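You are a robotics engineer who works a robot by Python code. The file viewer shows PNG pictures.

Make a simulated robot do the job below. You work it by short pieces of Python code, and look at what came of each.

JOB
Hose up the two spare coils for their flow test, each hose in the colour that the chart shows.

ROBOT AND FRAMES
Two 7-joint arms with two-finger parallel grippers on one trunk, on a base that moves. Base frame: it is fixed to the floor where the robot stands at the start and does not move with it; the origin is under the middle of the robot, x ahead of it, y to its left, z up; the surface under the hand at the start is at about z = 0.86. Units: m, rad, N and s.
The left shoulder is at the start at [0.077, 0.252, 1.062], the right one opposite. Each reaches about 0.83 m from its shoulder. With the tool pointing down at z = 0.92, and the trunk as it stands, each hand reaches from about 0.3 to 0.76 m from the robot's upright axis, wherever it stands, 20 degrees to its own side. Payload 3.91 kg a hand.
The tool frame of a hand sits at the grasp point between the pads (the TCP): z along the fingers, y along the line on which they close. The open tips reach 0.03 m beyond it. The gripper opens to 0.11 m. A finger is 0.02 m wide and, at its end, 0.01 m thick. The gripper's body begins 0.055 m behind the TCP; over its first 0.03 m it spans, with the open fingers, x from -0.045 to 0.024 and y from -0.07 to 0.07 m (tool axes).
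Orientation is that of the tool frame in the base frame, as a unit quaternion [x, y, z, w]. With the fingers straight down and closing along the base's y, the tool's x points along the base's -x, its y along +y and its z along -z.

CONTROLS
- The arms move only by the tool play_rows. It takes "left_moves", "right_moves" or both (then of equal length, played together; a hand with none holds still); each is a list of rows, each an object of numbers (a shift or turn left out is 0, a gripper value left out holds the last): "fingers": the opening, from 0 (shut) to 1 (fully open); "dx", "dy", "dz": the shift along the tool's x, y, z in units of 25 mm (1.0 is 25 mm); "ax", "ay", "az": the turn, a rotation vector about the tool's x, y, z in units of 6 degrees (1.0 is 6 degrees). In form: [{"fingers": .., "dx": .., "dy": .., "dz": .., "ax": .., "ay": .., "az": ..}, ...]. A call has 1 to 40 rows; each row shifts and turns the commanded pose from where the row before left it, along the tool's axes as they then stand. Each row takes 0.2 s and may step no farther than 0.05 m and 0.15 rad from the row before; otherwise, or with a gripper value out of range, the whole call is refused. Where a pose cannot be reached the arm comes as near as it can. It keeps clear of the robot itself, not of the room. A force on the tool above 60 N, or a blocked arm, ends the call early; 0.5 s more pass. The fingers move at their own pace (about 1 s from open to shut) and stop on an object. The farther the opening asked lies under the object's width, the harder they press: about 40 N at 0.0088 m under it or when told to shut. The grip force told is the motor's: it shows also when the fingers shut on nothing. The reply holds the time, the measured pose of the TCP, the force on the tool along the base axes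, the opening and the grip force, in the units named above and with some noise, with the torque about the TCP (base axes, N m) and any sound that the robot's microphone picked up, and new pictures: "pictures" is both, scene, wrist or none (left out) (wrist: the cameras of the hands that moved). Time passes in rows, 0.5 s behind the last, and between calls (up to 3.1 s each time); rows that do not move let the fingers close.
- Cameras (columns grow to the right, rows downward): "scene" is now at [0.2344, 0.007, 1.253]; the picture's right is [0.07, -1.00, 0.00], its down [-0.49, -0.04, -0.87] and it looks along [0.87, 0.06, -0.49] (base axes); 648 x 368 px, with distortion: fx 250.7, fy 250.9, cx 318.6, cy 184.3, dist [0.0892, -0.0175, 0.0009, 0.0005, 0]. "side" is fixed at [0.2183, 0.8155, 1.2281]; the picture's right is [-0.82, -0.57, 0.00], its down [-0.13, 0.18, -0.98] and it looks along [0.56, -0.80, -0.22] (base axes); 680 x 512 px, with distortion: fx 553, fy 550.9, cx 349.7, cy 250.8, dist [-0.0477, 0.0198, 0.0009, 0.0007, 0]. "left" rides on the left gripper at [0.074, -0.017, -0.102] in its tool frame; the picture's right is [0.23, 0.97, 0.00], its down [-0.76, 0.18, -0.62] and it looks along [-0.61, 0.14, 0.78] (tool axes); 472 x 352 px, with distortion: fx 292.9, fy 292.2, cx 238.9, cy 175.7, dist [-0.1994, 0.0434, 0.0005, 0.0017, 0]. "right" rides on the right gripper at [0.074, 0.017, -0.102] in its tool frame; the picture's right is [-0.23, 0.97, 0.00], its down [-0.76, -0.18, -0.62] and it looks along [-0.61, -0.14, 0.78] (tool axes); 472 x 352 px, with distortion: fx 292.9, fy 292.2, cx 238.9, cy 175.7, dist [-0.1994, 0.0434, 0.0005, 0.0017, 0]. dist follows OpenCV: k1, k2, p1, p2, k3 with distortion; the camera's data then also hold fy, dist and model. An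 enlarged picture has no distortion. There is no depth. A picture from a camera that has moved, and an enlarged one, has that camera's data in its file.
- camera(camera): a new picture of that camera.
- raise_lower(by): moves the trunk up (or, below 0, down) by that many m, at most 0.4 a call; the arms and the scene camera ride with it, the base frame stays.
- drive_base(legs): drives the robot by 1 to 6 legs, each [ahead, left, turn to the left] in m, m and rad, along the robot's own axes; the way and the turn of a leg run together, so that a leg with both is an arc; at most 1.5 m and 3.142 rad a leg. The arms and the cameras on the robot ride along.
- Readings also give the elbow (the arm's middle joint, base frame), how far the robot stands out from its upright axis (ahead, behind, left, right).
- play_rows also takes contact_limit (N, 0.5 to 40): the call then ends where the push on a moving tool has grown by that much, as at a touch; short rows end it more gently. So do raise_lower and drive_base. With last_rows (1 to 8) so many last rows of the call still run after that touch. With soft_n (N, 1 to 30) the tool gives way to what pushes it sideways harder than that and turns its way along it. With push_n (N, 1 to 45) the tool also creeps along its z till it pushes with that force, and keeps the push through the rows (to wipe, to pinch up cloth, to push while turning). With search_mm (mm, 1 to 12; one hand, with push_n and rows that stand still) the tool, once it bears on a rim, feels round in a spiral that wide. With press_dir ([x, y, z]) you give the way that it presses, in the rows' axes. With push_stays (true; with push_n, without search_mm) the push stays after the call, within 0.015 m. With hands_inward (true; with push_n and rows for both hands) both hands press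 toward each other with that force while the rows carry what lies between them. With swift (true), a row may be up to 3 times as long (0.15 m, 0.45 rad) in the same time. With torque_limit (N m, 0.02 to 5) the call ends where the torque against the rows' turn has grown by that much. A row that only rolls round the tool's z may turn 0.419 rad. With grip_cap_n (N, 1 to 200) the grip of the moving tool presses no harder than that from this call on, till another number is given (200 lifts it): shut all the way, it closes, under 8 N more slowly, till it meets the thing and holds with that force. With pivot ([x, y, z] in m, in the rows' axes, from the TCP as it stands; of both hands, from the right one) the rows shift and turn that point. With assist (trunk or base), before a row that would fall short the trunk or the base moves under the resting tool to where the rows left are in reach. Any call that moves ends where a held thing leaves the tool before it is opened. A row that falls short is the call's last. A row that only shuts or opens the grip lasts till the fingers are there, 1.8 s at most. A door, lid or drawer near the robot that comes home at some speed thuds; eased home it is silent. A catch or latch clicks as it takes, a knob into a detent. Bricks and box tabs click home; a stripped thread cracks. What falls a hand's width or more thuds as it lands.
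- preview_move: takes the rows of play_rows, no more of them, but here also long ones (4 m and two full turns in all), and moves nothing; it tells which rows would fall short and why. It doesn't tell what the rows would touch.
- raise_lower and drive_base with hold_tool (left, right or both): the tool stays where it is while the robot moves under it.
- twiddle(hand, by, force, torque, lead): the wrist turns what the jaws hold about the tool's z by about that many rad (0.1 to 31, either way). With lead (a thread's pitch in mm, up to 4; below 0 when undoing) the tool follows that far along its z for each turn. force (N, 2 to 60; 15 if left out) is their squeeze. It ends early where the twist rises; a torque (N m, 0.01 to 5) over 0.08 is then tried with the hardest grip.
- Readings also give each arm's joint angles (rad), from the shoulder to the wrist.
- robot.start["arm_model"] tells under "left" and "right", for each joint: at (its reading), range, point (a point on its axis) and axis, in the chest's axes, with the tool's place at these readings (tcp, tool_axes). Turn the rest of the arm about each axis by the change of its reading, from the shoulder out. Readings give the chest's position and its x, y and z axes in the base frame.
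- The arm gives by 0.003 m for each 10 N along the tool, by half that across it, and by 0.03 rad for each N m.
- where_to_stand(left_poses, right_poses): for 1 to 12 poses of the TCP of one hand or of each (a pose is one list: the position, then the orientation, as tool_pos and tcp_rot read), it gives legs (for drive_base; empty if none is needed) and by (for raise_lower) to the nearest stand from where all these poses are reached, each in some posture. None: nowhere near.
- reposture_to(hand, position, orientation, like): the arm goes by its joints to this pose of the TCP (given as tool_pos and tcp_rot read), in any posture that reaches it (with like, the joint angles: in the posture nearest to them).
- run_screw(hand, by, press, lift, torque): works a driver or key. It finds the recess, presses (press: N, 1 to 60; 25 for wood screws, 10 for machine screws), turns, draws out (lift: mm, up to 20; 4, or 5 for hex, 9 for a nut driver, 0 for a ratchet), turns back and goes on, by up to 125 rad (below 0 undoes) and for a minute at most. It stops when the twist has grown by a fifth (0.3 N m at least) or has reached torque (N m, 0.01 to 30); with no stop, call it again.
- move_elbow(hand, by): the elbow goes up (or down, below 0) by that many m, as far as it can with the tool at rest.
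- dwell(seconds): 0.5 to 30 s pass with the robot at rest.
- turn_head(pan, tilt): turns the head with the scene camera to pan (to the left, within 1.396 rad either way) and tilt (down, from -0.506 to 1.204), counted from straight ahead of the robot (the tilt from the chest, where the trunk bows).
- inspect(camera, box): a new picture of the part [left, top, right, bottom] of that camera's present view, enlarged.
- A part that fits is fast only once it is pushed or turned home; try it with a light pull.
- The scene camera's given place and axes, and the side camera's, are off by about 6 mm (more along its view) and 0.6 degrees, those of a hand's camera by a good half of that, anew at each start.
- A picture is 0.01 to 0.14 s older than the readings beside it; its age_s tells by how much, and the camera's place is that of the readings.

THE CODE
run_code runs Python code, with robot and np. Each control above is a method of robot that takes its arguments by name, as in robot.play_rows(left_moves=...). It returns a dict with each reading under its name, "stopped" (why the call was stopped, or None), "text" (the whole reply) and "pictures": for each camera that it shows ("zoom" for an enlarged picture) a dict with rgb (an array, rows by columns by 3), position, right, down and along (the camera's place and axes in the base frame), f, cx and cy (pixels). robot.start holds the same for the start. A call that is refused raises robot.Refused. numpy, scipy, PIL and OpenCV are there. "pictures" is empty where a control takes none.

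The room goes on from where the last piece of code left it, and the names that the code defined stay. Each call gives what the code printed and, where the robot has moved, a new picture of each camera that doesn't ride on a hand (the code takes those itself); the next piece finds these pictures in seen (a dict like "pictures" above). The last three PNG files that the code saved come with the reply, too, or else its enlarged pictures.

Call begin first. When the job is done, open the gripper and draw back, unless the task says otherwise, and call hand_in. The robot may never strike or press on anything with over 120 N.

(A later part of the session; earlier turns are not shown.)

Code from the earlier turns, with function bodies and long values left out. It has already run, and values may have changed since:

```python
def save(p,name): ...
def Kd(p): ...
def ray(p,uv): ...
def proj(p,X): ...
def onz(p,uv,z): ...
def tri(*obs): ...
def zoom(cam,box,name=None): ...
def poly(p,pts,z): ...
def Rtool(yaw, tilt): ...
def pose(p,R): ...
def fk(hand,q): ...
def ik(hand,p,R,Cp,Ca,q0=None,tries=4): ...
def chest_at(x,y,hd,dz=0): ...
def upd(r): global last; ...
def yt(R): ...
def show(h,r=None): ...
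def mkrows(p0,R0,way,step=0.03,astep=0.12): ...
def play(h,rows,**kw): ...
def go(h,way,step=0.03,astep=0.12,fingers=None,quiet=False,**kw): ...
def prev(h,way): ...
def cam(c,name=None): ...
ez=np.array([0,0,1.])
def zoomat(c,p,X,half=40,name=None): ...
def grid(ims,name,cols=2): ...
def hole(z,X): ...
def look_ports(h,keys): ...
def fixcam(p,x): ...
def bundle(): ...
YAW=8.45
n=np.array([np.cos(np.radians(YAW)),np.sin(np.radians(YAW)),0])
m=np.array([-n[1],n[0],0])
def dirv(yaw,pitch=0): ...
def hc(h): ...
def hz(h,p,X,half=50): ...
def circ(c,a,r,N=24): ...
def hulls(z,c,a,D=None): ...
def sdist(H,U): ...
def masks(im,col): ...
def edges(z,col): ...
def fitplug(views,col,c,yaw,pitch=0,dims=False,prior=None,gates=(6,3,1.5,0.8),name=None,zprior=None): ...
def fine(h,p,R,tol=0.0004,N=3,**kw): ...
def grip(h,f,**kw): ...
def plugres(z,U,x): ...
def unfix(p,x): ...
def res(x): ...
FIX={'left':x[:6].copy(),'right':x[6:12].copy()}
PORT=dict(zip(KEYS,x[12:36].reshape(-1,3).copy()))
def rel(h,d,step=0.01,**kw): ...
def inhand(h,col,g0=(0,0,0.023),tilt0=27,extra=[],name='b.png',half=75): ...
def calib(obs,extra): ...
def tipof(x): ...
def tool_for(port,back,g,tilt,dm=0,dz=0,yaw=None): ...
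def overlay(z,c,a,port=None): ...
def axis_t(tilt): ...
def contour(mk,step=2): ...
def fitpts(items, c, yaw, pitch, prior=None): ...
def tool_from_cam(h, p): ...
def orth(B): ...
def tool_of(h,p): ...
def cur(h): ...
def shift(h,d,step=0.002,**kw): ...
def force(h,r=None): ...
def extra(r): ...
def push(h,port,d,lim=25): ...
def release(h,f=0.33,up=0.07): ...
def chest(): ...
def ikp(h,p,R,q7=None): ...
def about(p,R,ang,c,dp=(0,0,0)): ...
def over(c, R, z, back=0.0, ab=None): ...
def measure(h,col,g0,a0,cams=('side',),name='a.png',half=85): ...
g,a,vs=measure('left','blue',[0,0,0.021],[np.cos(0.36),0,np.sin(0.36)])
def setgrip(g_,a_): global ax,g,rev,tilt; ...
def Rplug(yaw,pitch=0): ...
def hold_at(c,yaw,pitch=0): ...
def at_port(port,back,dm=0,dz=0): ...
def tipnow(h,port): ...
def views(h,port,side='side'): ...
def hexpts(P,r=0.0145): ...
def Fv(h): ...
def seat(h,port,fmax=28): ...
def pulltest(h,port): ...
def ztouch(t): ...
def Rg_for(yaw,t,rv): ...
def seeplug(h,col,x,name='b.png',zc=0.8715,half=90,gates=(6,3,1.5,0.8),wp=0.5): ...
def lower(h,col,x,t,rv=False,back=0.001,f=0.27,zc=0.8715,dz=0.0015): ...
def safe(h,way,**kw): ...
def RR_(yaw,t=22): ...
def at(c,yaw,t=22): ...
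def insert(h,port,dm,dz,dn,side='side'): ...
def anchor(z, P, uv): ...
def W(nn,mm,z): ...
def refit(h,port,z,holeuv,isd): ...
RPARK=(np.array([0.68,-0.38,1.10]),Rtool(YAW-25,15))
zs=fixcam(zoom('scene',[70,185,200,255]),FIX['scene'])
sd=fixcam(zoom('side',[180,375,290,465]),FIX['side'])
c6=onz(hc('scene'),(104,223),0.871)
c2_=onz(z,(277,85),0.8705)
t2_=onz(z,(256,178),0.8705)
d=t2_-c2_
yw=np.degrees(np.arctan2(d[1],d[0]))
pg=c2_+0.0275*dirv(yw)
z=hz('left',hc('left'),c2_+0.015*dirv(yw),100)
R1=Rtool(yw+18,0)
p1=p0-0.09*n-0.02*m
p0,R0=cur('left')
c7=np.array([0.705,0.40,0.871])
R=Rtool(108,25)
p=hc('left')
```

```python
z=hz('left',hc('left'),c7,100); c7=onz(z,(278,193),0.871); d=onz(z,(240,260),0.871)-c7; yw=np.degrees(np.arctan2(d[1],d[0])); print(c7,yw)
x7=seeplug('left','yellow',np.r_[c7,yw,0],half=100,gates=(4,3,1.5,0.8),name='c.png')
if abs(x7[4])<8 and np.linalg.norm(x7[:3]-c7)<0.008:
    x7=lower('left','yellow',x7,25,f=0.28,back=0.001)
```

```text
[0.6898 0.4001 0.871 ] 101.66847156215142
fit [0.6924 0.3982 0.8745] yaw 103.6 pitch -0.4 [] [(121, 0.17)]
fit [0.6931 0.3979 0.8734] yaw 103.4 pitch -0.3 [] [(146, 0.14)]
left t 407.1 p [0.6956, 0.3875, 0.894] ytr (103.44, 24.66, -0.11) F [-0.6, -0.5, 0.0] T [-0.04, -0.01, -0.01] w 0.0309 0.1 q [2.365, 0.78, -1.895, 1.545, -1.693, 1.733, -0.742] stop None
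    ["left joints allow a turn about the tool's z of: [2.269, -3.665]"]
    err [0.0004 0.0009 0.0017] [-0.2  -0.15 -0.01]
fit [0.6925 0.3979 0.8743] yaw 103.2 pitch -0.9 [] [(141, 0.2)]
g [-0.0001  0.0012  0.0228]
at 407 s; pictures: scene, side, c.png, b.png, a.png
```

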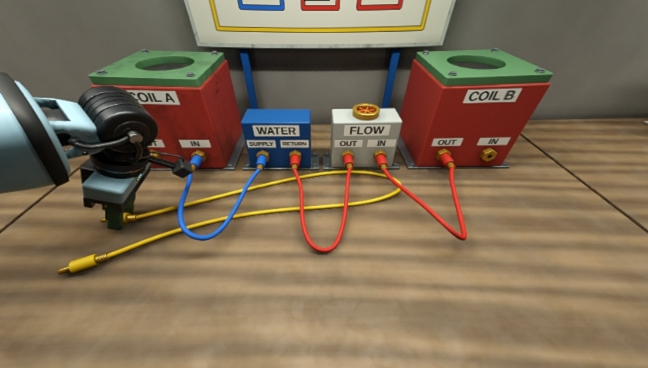

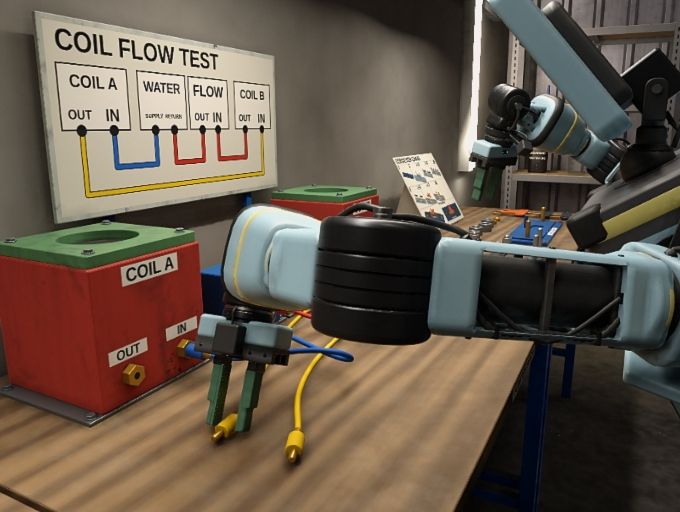

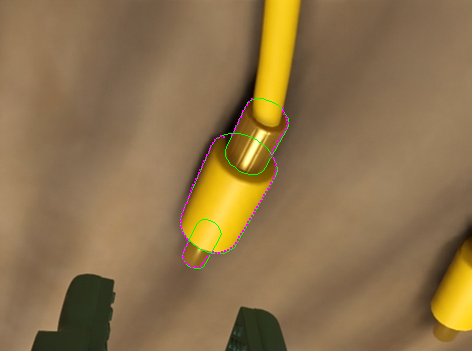

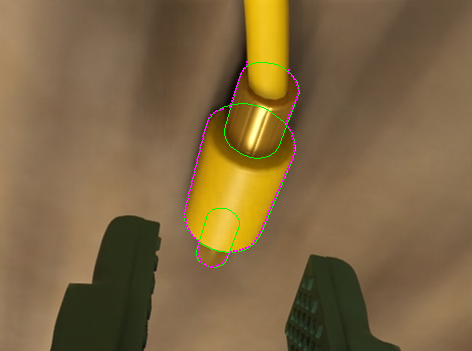

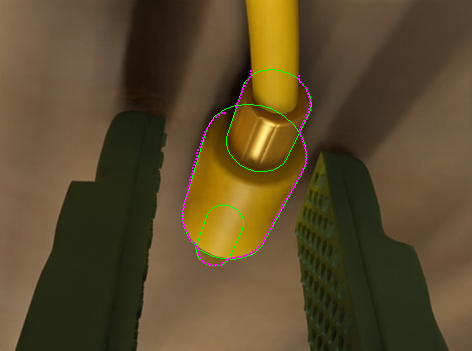

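```python
shift('left',-0.005*ez,step=0.0015,contact_limit=2.5); show('left')
shift('left',0.0012*ez)
grip('left',0.0)
setgrip([0,0,0.021],axis_t(25.5))
p0,R0=cur('left')
go('left',[(p0+0.025*ez,R0)],step=0.01,quiet=True)
g_,a_,vs=measure('left','yellow',g,ax,cams=(),name='c.png',half=75)
```

```text
left t 408.6 p [0.6955, 0.3855, 0.8918] ytr (103.44, 24.66, -0.11) F [0.0, -0.5, 0.4] T [-0.02, 0.02, 0.01] w 0.0309 0.1 q [2.358, 0.78, -1.895, 1.545, -1.696, 1.73, -0.742] stop stopped in row 4 (left hand): the force on the tool changed by as much as was asked; the commanded pose now lies on the row's line, as far along as the tool got
    ["left joints allow a turn about the tool's z of: [2.269, -3.665]", "stopped in row 4 (left hand): the force on the tool changed by as much as was asked; the commanded pose now lies on the row's line, as far along as the tool got"]
left t 410.3 p [0.6951, 0.3873, 0.894] ytr (103.44, 24.66, -0.11) F [0.3, 0.4, -0.2] T [0.02, 0.01, 0.0] w 0.0185 40.3 q [2.36, 0.78, -1.895, 1.546, -1.696, 1.731, -0.742] stop None
    ["left joints allow a turn about the tool's z of: [2.269, -3.665]"]
fit [0.693  0.3986 0.8988] yaw 103.6 pitch 0.1 [] [(120, 0.17)]
in hand g [-0.0022 -0.0001  0.0229] axis [-0.9094  0.0026  0.4159] tilt 24.6 skew 0.2
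at 411 s; pictures: scene, side, c.png
```

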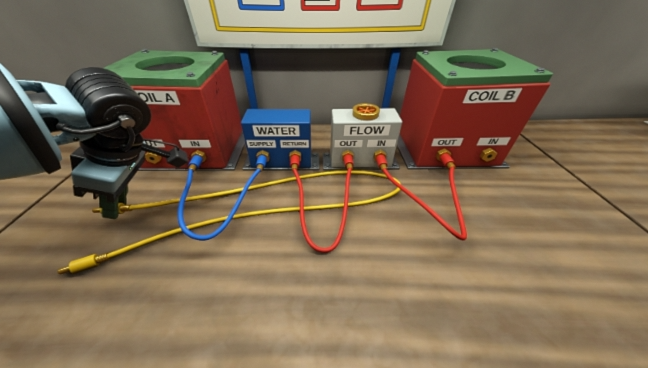

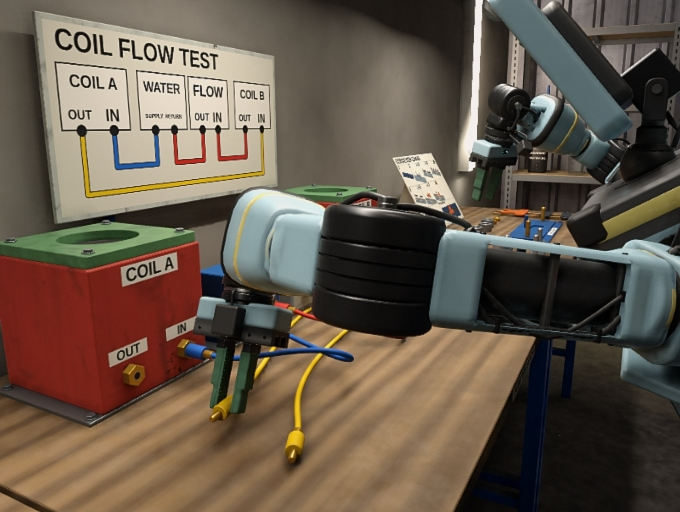

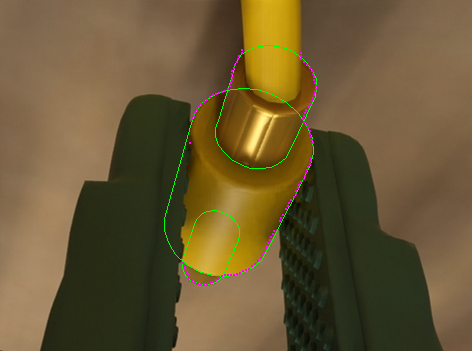

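```python
setgrip(g_,a_)
safe('left',[hold_at(W(0.76,0.345,0.90),70),hold_at(W(0.795,0.325,0.905),30),at_port('Aout',0.04)],step=0.012,astep=0.07)
go('left',at_port('Aout',0.014),step=0.006,quiet=True); tipnow('left','Aout')
z,sd=views('left','Aout')
```

```text
preview: every row is in reach
left t 416.8 p [0.7568, 0.4102, 0.928] ytr (8.51, 24.69, 0.25) F [-0.3, -0.6, 0.3] T [0.01, 0.02, 0.04] w 0.0185 39.9 q [2.398, 1.0, -1.827, 1.585, -1.684, 1.182, -2.506] stop None
    ["left joints allow a turn about the tool's z of: [0.349, -5.411]"]
    err [-0.0006  0.0006 -0.0008] [ 0.16 -0.17  0.14]
   tip (n,m,z) mm [-12.   -0.4  -0.3] yaw err -0.1 pitch -0.0
at 418 s; pictures: scene, side, a.png, b.png
```

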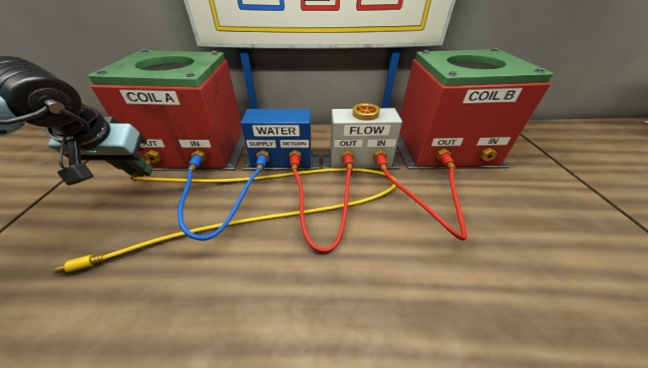

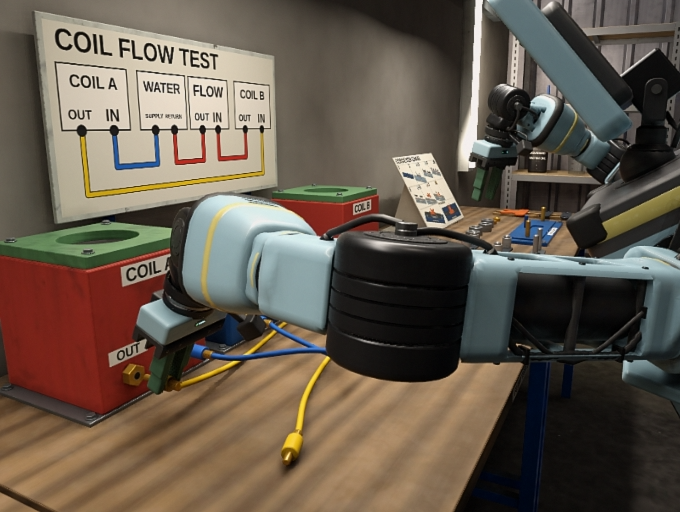

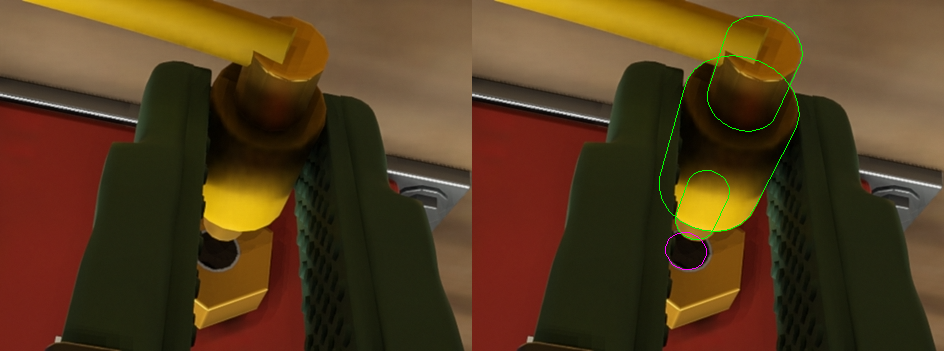

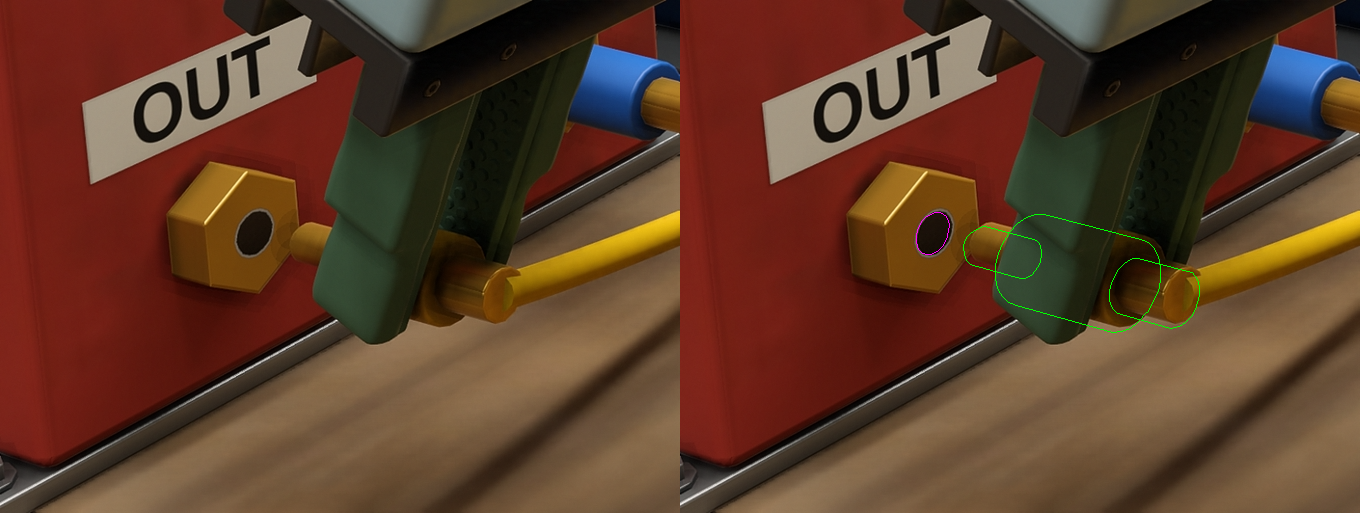

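```python
xx,za=refit('left','Aout',z,(218,252),[(sd,1,[(290,244),(300,224),(322,225),(300,260),(318,266)]),(sd,2,[(470,258),(500,264),(470,315),(497,323),(441,290)])])
grid([overlay(za,xx[:3],dirv(*xx[3:]),PORT['Aout']),overlay(sd,xx[:3],dirv(*xx[3:]),PORT['Aout'])],'c.png')
t=tipof(xx)-PORT['Aout']
if np.hypot(t@m,t[2])<0.003 and abs(xx[3]-YAW)<2 and abs(xx[4])<2:
    ok=insert('left','Aout',-t@m,-t[2]-0.0003,-0.004-t@n)
```

```text
anchor shift [ 0.0002 -0.001  -0.0002]
[ 0.7953  0.4141  0.908   8.3277 -0.0149] [-0. -0. -0. -0. -0. -0. -0. -0. -0. -0.  0. -0. -0. -0. -0. -0. -0. -0. -0. -0. -0.]
tip rel port [-0.012  -0.0014 -0.0005]
[ 0.7943  0.4137  0.9088  8.4361 -0.0029] [-0.1 -0.1 -0.2 -0.1 -0.1 -0.1 -0.1  0.  -0.1 -0.2 -0.1  0.   0.1  0.1 -0.  -0.  -0.  -0.1 -0.2 -0.2 -0.1  0.1  0.6  0.  -0.2 -0.  -0.7 -0.3 -0.2
 -0.1 -0.9]
tip rel port [-0.0131 -0.0016  0.0003]
   tip (n,m,z) mm [-3.6 -0.4 -1.7] yaw err -0.2 pitch 0.1
   F (n,m,z) [-3.8 -1.4 -0.2] T [-0.03, 0.08, -0.07] w 0.0185 stop None []
   tip (n,m,z) mm [ 5.9 -0.5  0.3] yaw err -0.4 pitch -0.1
   []
   F (n,m,z) [-3.7 -1.6 -0.1] T [-0.05, 0.04, -0.08] w 0.0185 stop None []
   tip (n,m,z) mm [9.9 0.  0.6] yaw err -0.3 pitch -0.2
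   []
   F (n,m,z) [-4.8 -1.5 -0.1] T [-0.06, 0.12, -0.02] w 0.0185 stop None []
   tip (n,m,z) mm [11.6 -1.2  0.5] yaw err -0.3 pitch -0.2
   []
   F (n,m,z) [-9.1 -2.6 -0.2] T [-0.05, 0.22, -0.12] w 0.0185 stop None []
   tip (n,m,z) mm [11.1 -0.6 -0.6] yaw err -0.4 pitch -0.5
   []
   F (n,m,z) [-13.6   0.3   0.1] T [-0.05, 0.3, -0.02] w 0.0185 stop None []
   tip (n,m,z) mm [13.2  0.2 -0.8] yaw err -0.1 pitch -0.9
   []
   F (n,m,z) [-12.3  -0.2  -0.1] T [-0.03, 0.24, -0.07] w 0.0185 stop None ['heard: snap']
   tip (n,m,z) mm [15.5 -0.4 -0.1] yaw err -0.2 pitch -0.7
   ['heard: snap']
snap True
   tip (n,m,z) mm [15.5 -0.4 -0.1] yaw err -0.2 pitch -0.7
   F (n,m,z) [-5.   0.1 -0.9] T [0.0, 0.13, -0.01] w 0.0185 stop None []
   tip (n,m,z) mm [16.5 -1.9 -0.2] yaw err -0.1 pitch -0.3
   []
   F (n,m,z) [ 2.5 -0.1 -0.4] T [0.0, -0.01, -0.01] w 0.0185 stop None []
   tip (n,m,z) mm [17.4 -0.5  0.6] yaw err -0.2 pitch 0.2
   []
   F (n,m,z) [ 5.4 -0.2 -2.1] T [-0.03, -0.04, 0.0] w 0.0185 stop None []
   tip (n,m,z) mm [17.4 -0.4  0.6] yaw err -0.2 pitch 0.3
   []
   F (n,m,z) [0.  0.2 0.3] T [0.03, -0.04, -0.04] w 0.0185 stop None []
   tip (n,m,z) mm [17.4 -0.4  0.5] yaw err -0.2 pitch 0.2
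   []
pull test ok: True
at 433 s; pictures: scene, side, c.png, a.png, b.png
```

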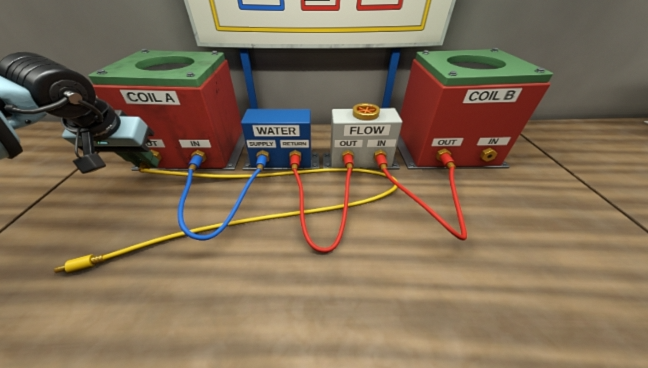

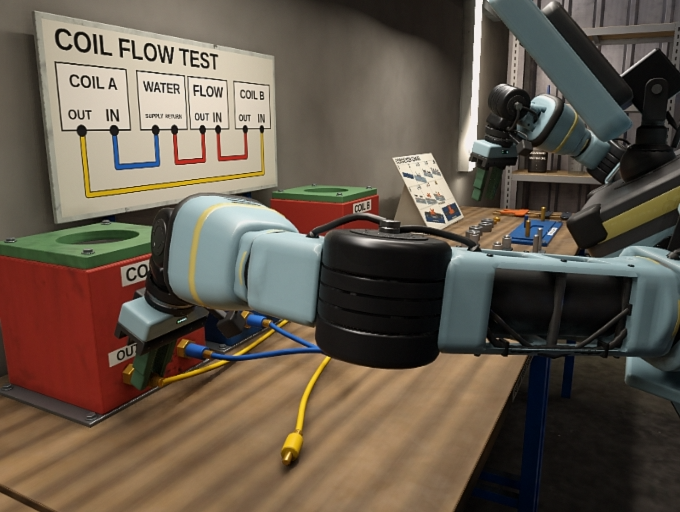

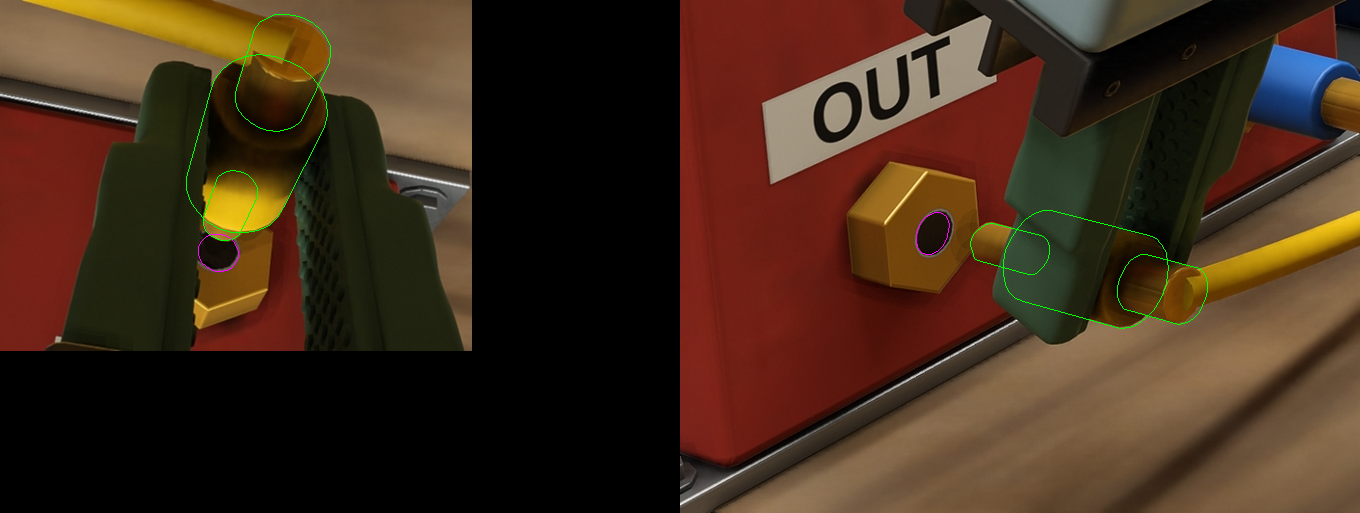

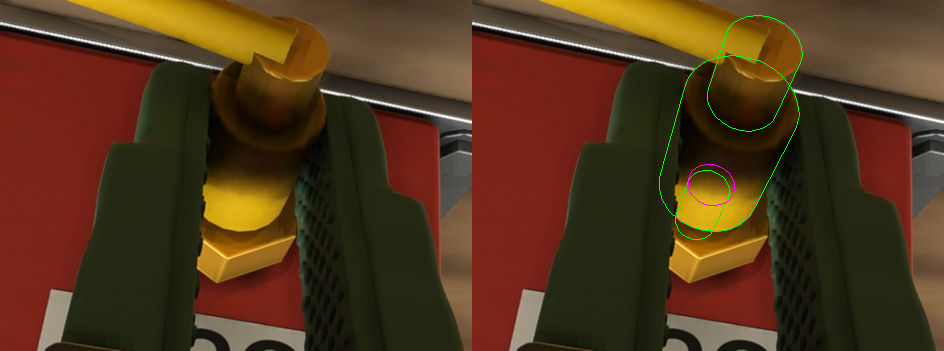

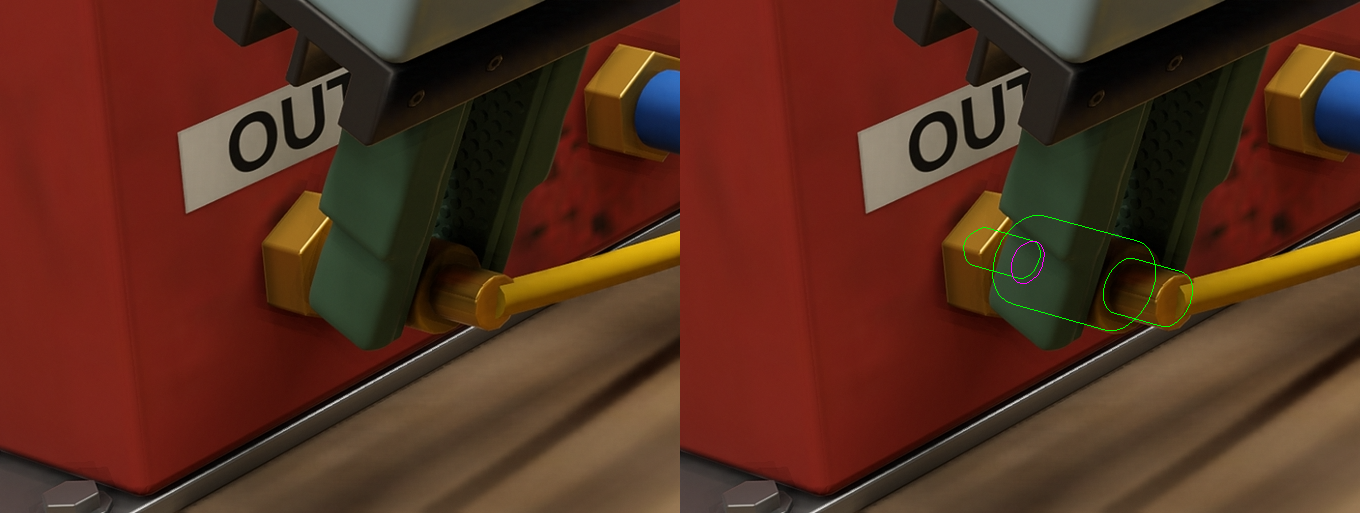

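```python
release('left')
ps=hc('scene'); c8=onz(ps,(80,264),0.871); d=onz(ps,(57,270),0.871)-c8; yw=np.degrees(np.arctan2(d[1],d[0])); print(c8,yw)
sd0=fixcam(robot.start['pictures']['side'],FIX['side'])
for u in [(466,253),(496,258),(535,260),(520,243),(428,235),(385,228)]:
    q=onz(sd0,u,0.86); print(u,round(q@n,3),round(q@m,3))
sc0=fixcam(robot.start['pictures']['scene'],FIX['scene'])
for u in [(48,212),(10,222)]:
    q=onz(sc0,u,0.86); print(u,round(q@n,3),round(q@m,3))
R=Rtool(yw,12)
safe('left',[(W(0.70,0.32,1.02),Rtool(60,18)),(c8-R.apply([0,0,0.021])+[0,0,0.06],R)],fingers=0.28)
p=hc('left'); save(p,'a.png')
x8=seeplug('left','yellow',np.r_[c8,yw,0],half=100,gates=(6,3,1.5,0.8))
```

```text
left t 436.5 p [0.7555, 0.4087, 1.0314] ytr (8.16, 24.41, -0.24) F [0.2, 0.4, -0.2] T [0.02, -0.01, -0.01] w 0.0365 0.2 q [2.52, 0.955, -1.73, 1.489, -1.578, 1.382, -2.594] stop None
    ["left joints allow a turn about the tool's z of: [0.349, -5.585]"]
    err [-0.0019 -0.0005 -0.0004] [-0.07 -0.09  0.02]
[0.6    0.3969 0.871 ] 117.3419426455746
(466, 253) 0.753 -0.842
(496, 258) 0.657 -0.814
(535, 260) 0.551 -0.838
(520, 243) 0.633 -1.069
(428, 235) 0.95 -1.071
(385, 228) 1.143 -1.137
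(48, 212) 0.851 0.626
(10, 222) 0.815 0.678
preview: every row is in reach
left t 440.3 p [0.5997, 0.3935, 0.9511] ytr (117.53, 11.85, -0.06) F [-0.5, 0.6, -0.4] T [0.0, 0.01, 0.05] w 0.0306 0.0 q [2.562, 1.094, -1.88, 1.869, -1.463, 1.77, -0.489] stop None
    ["left joints allow a turn about the tool's z of: [2.443, -3.491]"]
    err [-0.0005  0.0023  0.0001] [-0.06 -0.03  0.03]
fit [0.6    0.3883 0.8761] yaw 118.0 pitch -1.3 [] [(142, 0.15)]
at 440 s; pictures: scene, side, a.png, b.png
```

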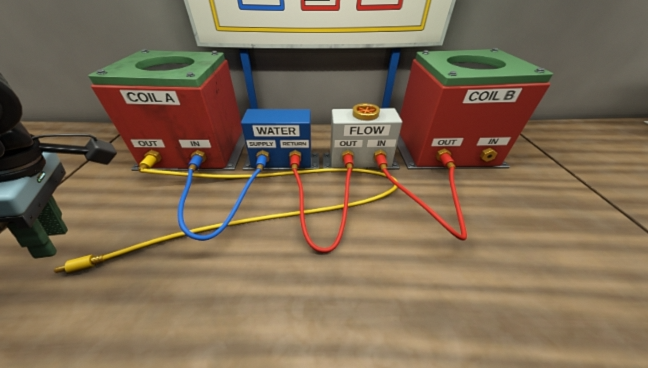

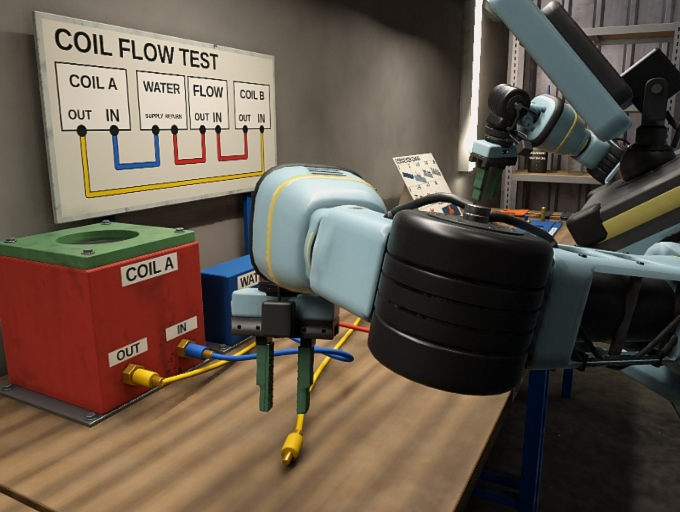

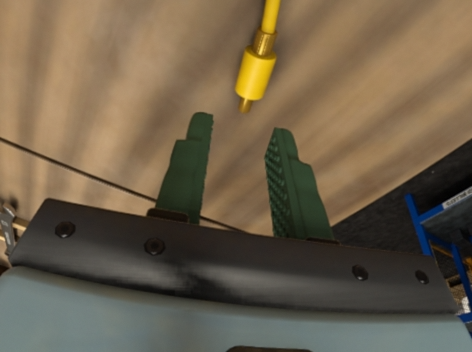

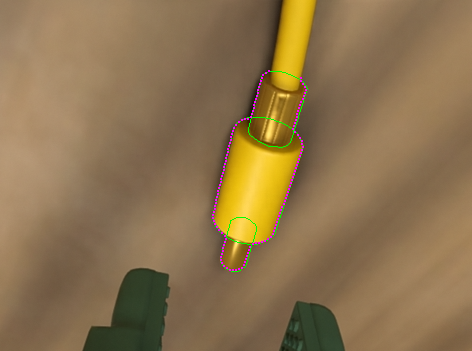

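```python
x8=lower('left','yellow',x8,12,f=0.28,back=0.0,dz=0.001)
grip('left',0.0)
setgrip([0,0,0.021],axis_t(12))
p0,R0=cur('left')
w1=[(p0+0.02*ez,R0),hold_at(W(0.56,0.30,0.92),150),hold_at(W(0.52,0.22,0.94),190),hold_at(W(0.52,0.10,0.95),225)]
w2=[hold_at(W(0.53,-0.04,0.95),250),hold_at(W(0.55,-0.16,0.93),262),hold_at(W(0.55,-0.18,0.875),262)]
prev('left',w1); prev('left',w1+w2)
```

```text
fit [0.5996 0.3881 0.8744] yaw 118.1 pitch -0.9 [] [(165, 0.14)]
left t 443.9 p [0.6009, 0.382, 0.8923] ytr (117.95, 11.69, -0.07) F [-1.2, 0.8, -0.2] T [-0.03, 0.0, 0.02] w 0.0306 0.2 q [2.443, 1.086, -1.923, 1.909, -1.545, 1.639, -0.421] stop None
    ["left joints allow a turn about the tool's z of: [2.443, -3.316]"]
    err [ 0.0001 -0.0007 -0.0014] [-0.13 -0.22 -0.14]
fit [0.5992 0.3889 0.8737] yaw 117.9 pitch 0.4 [] [(173, 0.13)]
g [-0.0018 -0.0003  0.0185]
left t 444.9 p [0.601, 0.3818, 0.8922] ytr (118.05, 11.63, 0.02) F [0.2, -0.1, 0.1] T [0.0, 0.03, 0.03] w 0.0184 40.5 q [2.443, 1.084, -1.923, 1.908, -1.543, 1.641, -0.421] stop None
    ["left joints allow a turn about the tool's z of: [2.443, -3.316]"]
preview: every row is in reach
preview: every row is in reach
at 445 s; pictures: scene, side, b.png, a.png
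```

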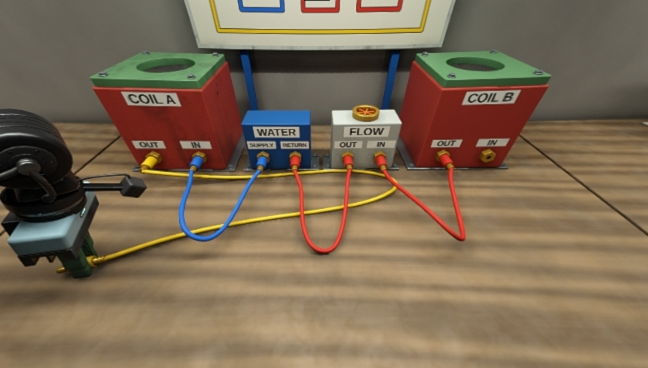

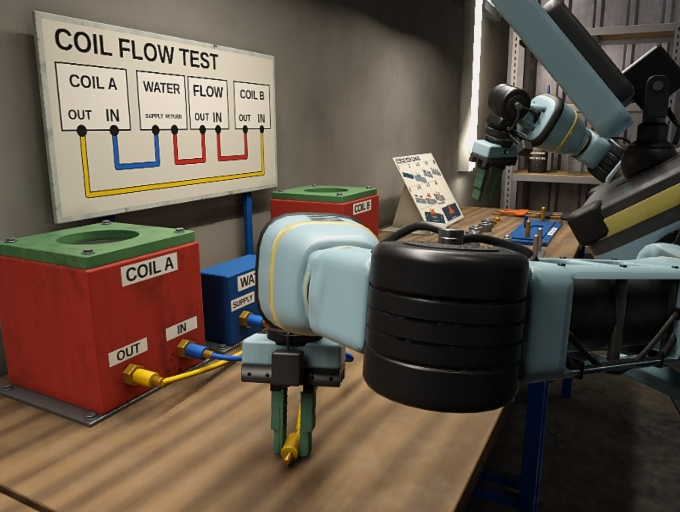

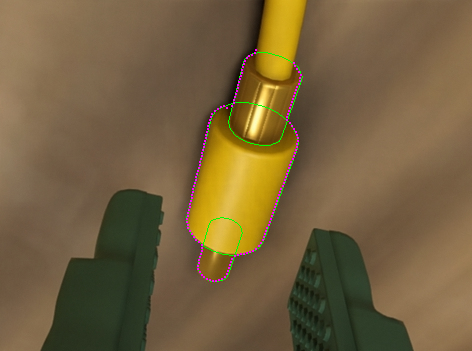

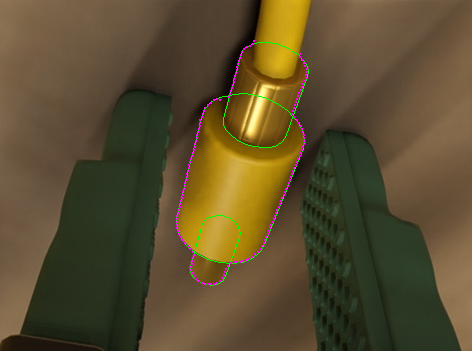

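```python
go('left',w1,step=0.012,astep=0.1,contact_limit=6)
```

```text
left t 458.1 p [0.5019, 0.1779, 0.9722] ytr (-134.93, 12.17, 0.29) F [0.5, 0.9, -0.9] T [-0.01, 0.04, -0.05] w 0.0184 39.7 q [2.656, 0.922, -1.81, 2.29, -1.023, 1.421, 1.951] stop None
    ["left joints allow a turn about the tool's z of: [5.236, -1.047]"]
    err [-0.0022  0.0006  0.001 ] [-0.48  0.04 -0.09]
at 458 s; pictures: scene, side
```

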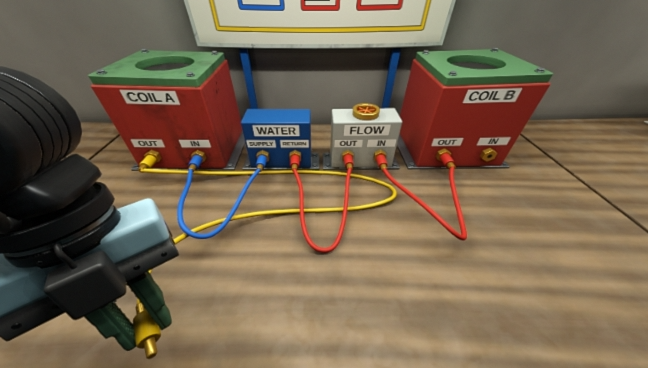

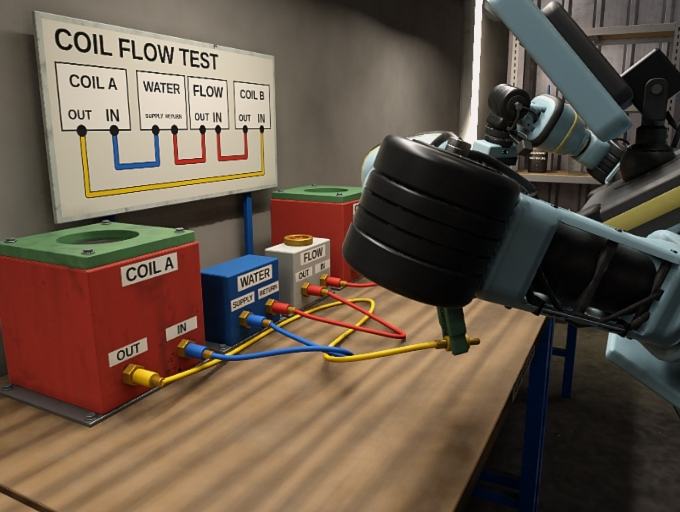

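```python
go('left',w2[:2],step=0.012,astep=0.1,contact_limit=6)
```

```text
left t 469.1 p [0.57, -0.0759, 0.9467] ytr (-97.74, 11.8, 0.07) F [0.1, 0.6, -1.0] T [-0.04, 0.01, 0.04] w 0.0184 40.0 q [2.635, 0.101, -1.838, 1.834, -1.066, 1.065, 2.875] stop None
    ["left joints allow a turn about the tool's z of: [5.934, -0.349]"]
    err [ 0.0029 -0.0024 -0.0019] [ 0.12 -0.09  0.17]
at 469 s; pictures: scene, side
```

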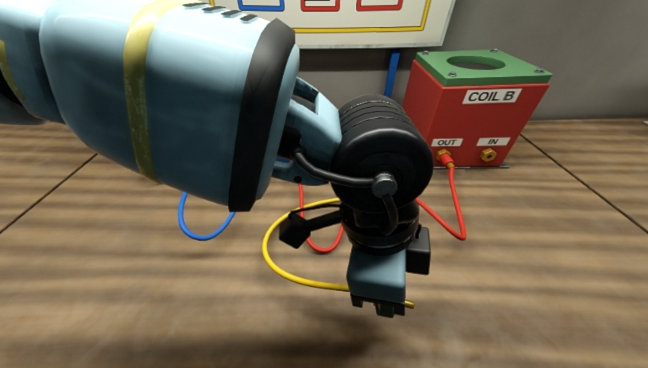

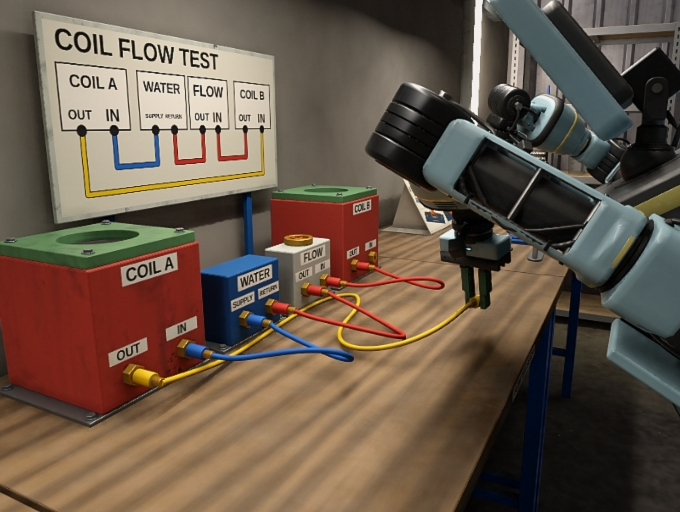

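```python
safe('left',[hold_at(W(0.56,-0.185,0.885),245)],step=0.008)
p0,R0=cur('left')
go('left',(np.r_[p0[:2],0.889],R0),step=0.003,contact_limit=2.5)
shift('left',0.001*ez)
play('left',[dict(fingers=0.21),{},{},{}])
z1=hz('left',hc('left'),p0+R0.apply(g)-0.014*ez,100)
play('left',[dict(fingers=0.32),{},{},{}])
z2=hz('left',hc('left'),p0+R0.apply(g)-0.014*ez,100); grid([z1,z2],'a.png')
```

```text
preview: every row is in reach
left t 471.0 p [0.5828, -0.0956, 0.906] ytr (-114.74, 11.62, 0.47) F [-1.7, 1.2, -0.8] T [0.01, 0.04, 0.02] w 0.0184 40.1 q [2.501, 0.024, -1.847, 1.723, -1.121, 1.093, 2.555] stop None
    ["left joints allow a turn about the tool's z of: [5.585, -0.873]"]
    err [-0.      0.0014 -0.0003] [ 0.1  -0.45  0.08]
left t 472.9 p [0.5828, -0.0966, 0.8921] ytr (-114.75, 11.55, 0.38) F [0.2, 0.8, 0.8] T [0.04, 0.03, 0.08] w 0.0184 40.2 q [2.482, 0.017, -1.869, 1.726, -1.145, 1.07, 2.564] stop stopped in row 6 (left hand): the force on the tool changed by as much as was asked; the commanded pose now lies on the row's line, as far along as the tool got
    ["left joints allow a turn about the tool's z of: [5.585, -0.873]", "stopped in row 6 (left hand): the force on the tool changed by as much as was asked; the commanded pose now lies on the row's line, as far along as the tool got"]
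    err [-0.0021 -0.0012  0.0015] [ 0.06 -0.05  0.06]
at 476 s; pictures: scene, side, a.png
```

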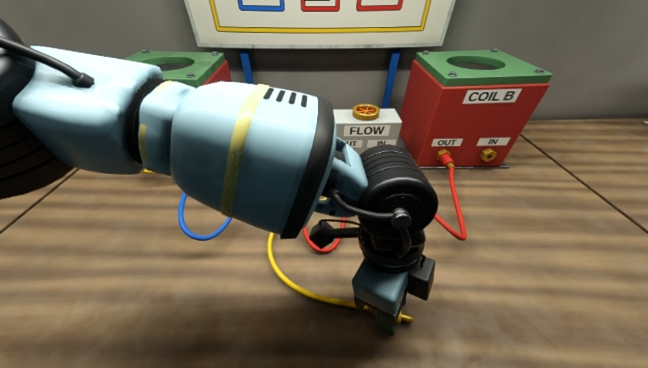

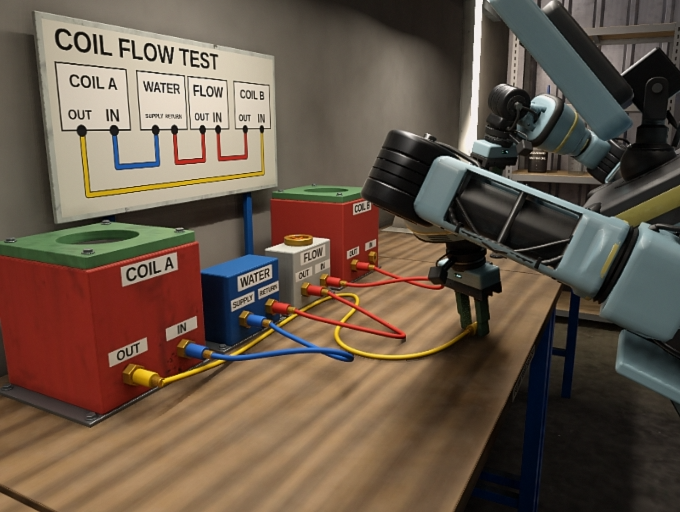

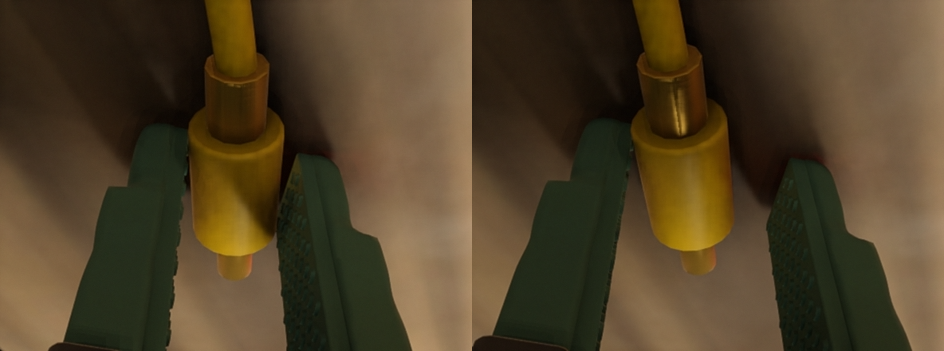

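```python
p0,R0=cur('left'); yv=R0.apply([0,1,0]); print(yv)
zs_=[]
for i in range(2):
    p0,R0=cur('left'); safe('left',(p0-0.015*yv+0.0005*ez,R0),step=0.004,quiet=True)
    p0,R0=cur('left'); print(p0@n,p0@m); zs_.append(hz('left',hc('left'),p0+R0.apply(g),100))
grid(zs_,'a.png')
```

```text
[ 0.9052 -0.4249  0.0034]
preview: every row is in reach
0.5495946876222293 -0.1706388102074891
preview: every row is in reach
0.5378206407133161 -0.16292671342538995
at 479 s; pictures: scene, side, a.png
```

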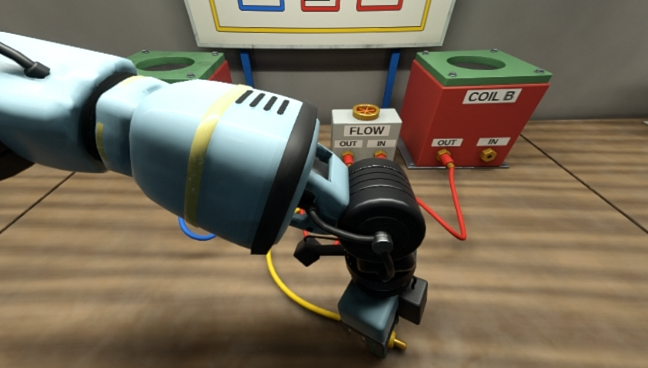

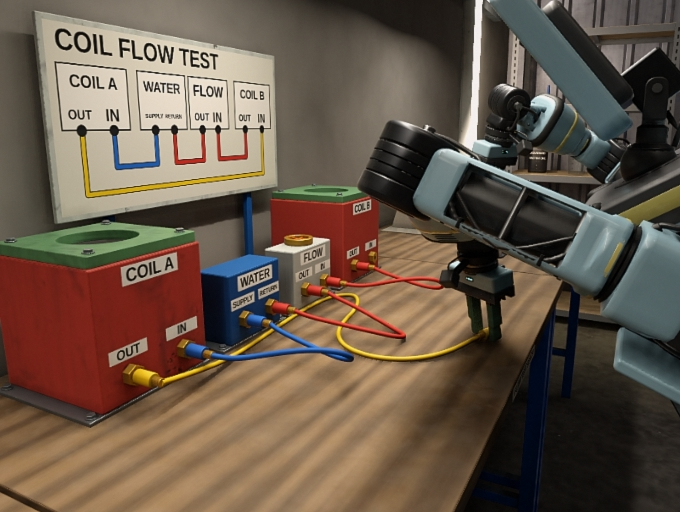

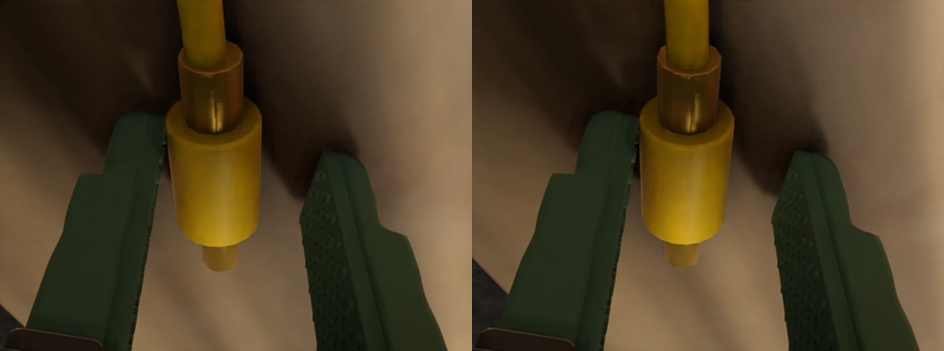

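```python
grip('left',0.0)
safe('left',[hold_at(W(0.535,-0.16,0.89),240),hold_at(W(0.51,-0.06,0.89),215),hold_at(W(0.505,0.04,0.885),185),hold_at(W(0.515,0.10,0.88),165)],step=0.01,astep=0.08)
p0,R0=cur('left')
go('left',(np.r_[p0[:2],0.889],R0),step=0.003,contact_limit=2.5,quiet=True)
shift('left',0.001*ez)
play('left',[dict(fingers=0.21),{},{}])
p0,R0=cur('left'); z1=hz('left',hc('left'),p0+R0.apply(g),110)
play('left',[dict(fingers=0.45),{},{},{}])
z2=hz('left',hc('left'),p0+R0.apply(g),110); grid([z1,z2],'a.png'); print(p0@n,p0@m)
```

```text
left t 479.5 p [0.5565, -0.0816, 0.8939] ytr (-115.0, 11.71, 0.44) F [-0.7, 0.5, 0.3] T [0.01, 0.02, 0.07] w 0.0188 39.8 q [2.512, 0.063, -1.869, 1.854, -1.164, 1.037, 2.637] stop None
    ["left joints allow a turn about the tool's z of: [5.76, -0.698]"]
preview: every row is in reach
left t 485.8 p [0.4977, 0.1724, 0.9001] ytr (165.09, 12.16, -0.03) F [-0.1, 1.2, -0.8] T [-0.03, 0.03, 0.06] w 0.0188 40.4 q [2.429, 0.768, -1.836, 2.297, -1.253, 1.492, 1.07] stop None
    ["left joints allow a turn about the tool's z of: [4.189, -2.094]"]
    err [-0.0001  0.0001 -0.0013] [0.07 0.29 0.06]
0.5176125841919763 0.09967994556181704
at 491 s; pictures: scene, side, a.png
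```

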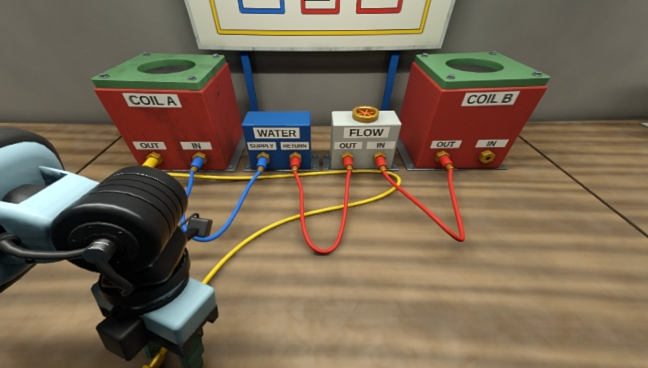

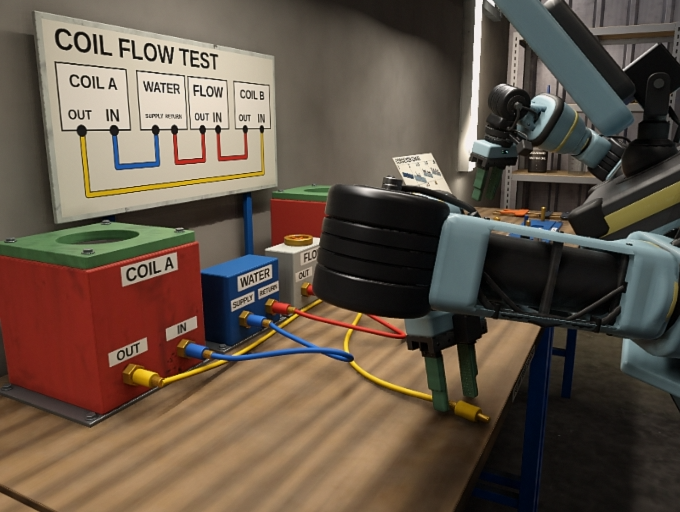

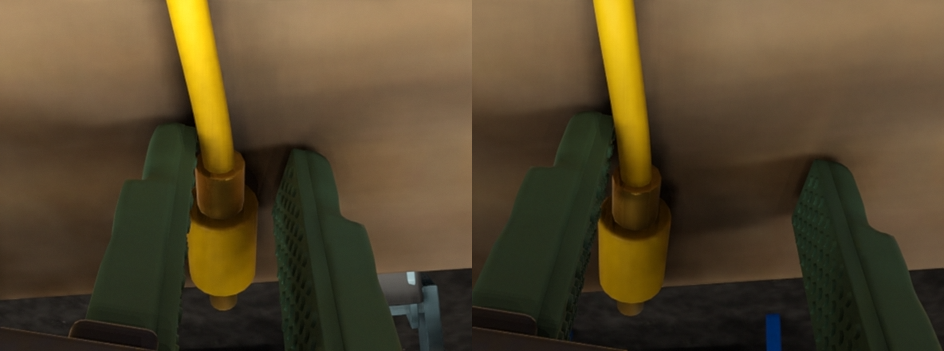

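```python
p0,R0=cur('left')
safe('left',[(W(0.545,0.15,p0[2]),Rtool(150,10)),(W(0.59,0.19,p0[2]),Rtool(135,8))],step=0.004,astep=0.04)
p=hc('left'); save(p,'a.png')
```

```text
preview: every row is in reach
left t 497.1 p [0.5572, 0.2724, 0.8941] ytr (135.19, 8.01, -0.17) F [0.5, 0.5, 0.4] T [-0.02, 0.0, 0.0] w 0.0503 0.4 q [2.402, 0.988, -1.847, 2.161, -1.445, 1.588, 0.229] stop None
    ["left joints allow a turn about the tool's z of: [3.142, -2.793]"]
    err [ 0.0013 -0.0013 -0.0002] [ 0.28 -0.12  0.09]
at 497 s; pictures: scene, side, a.png
```

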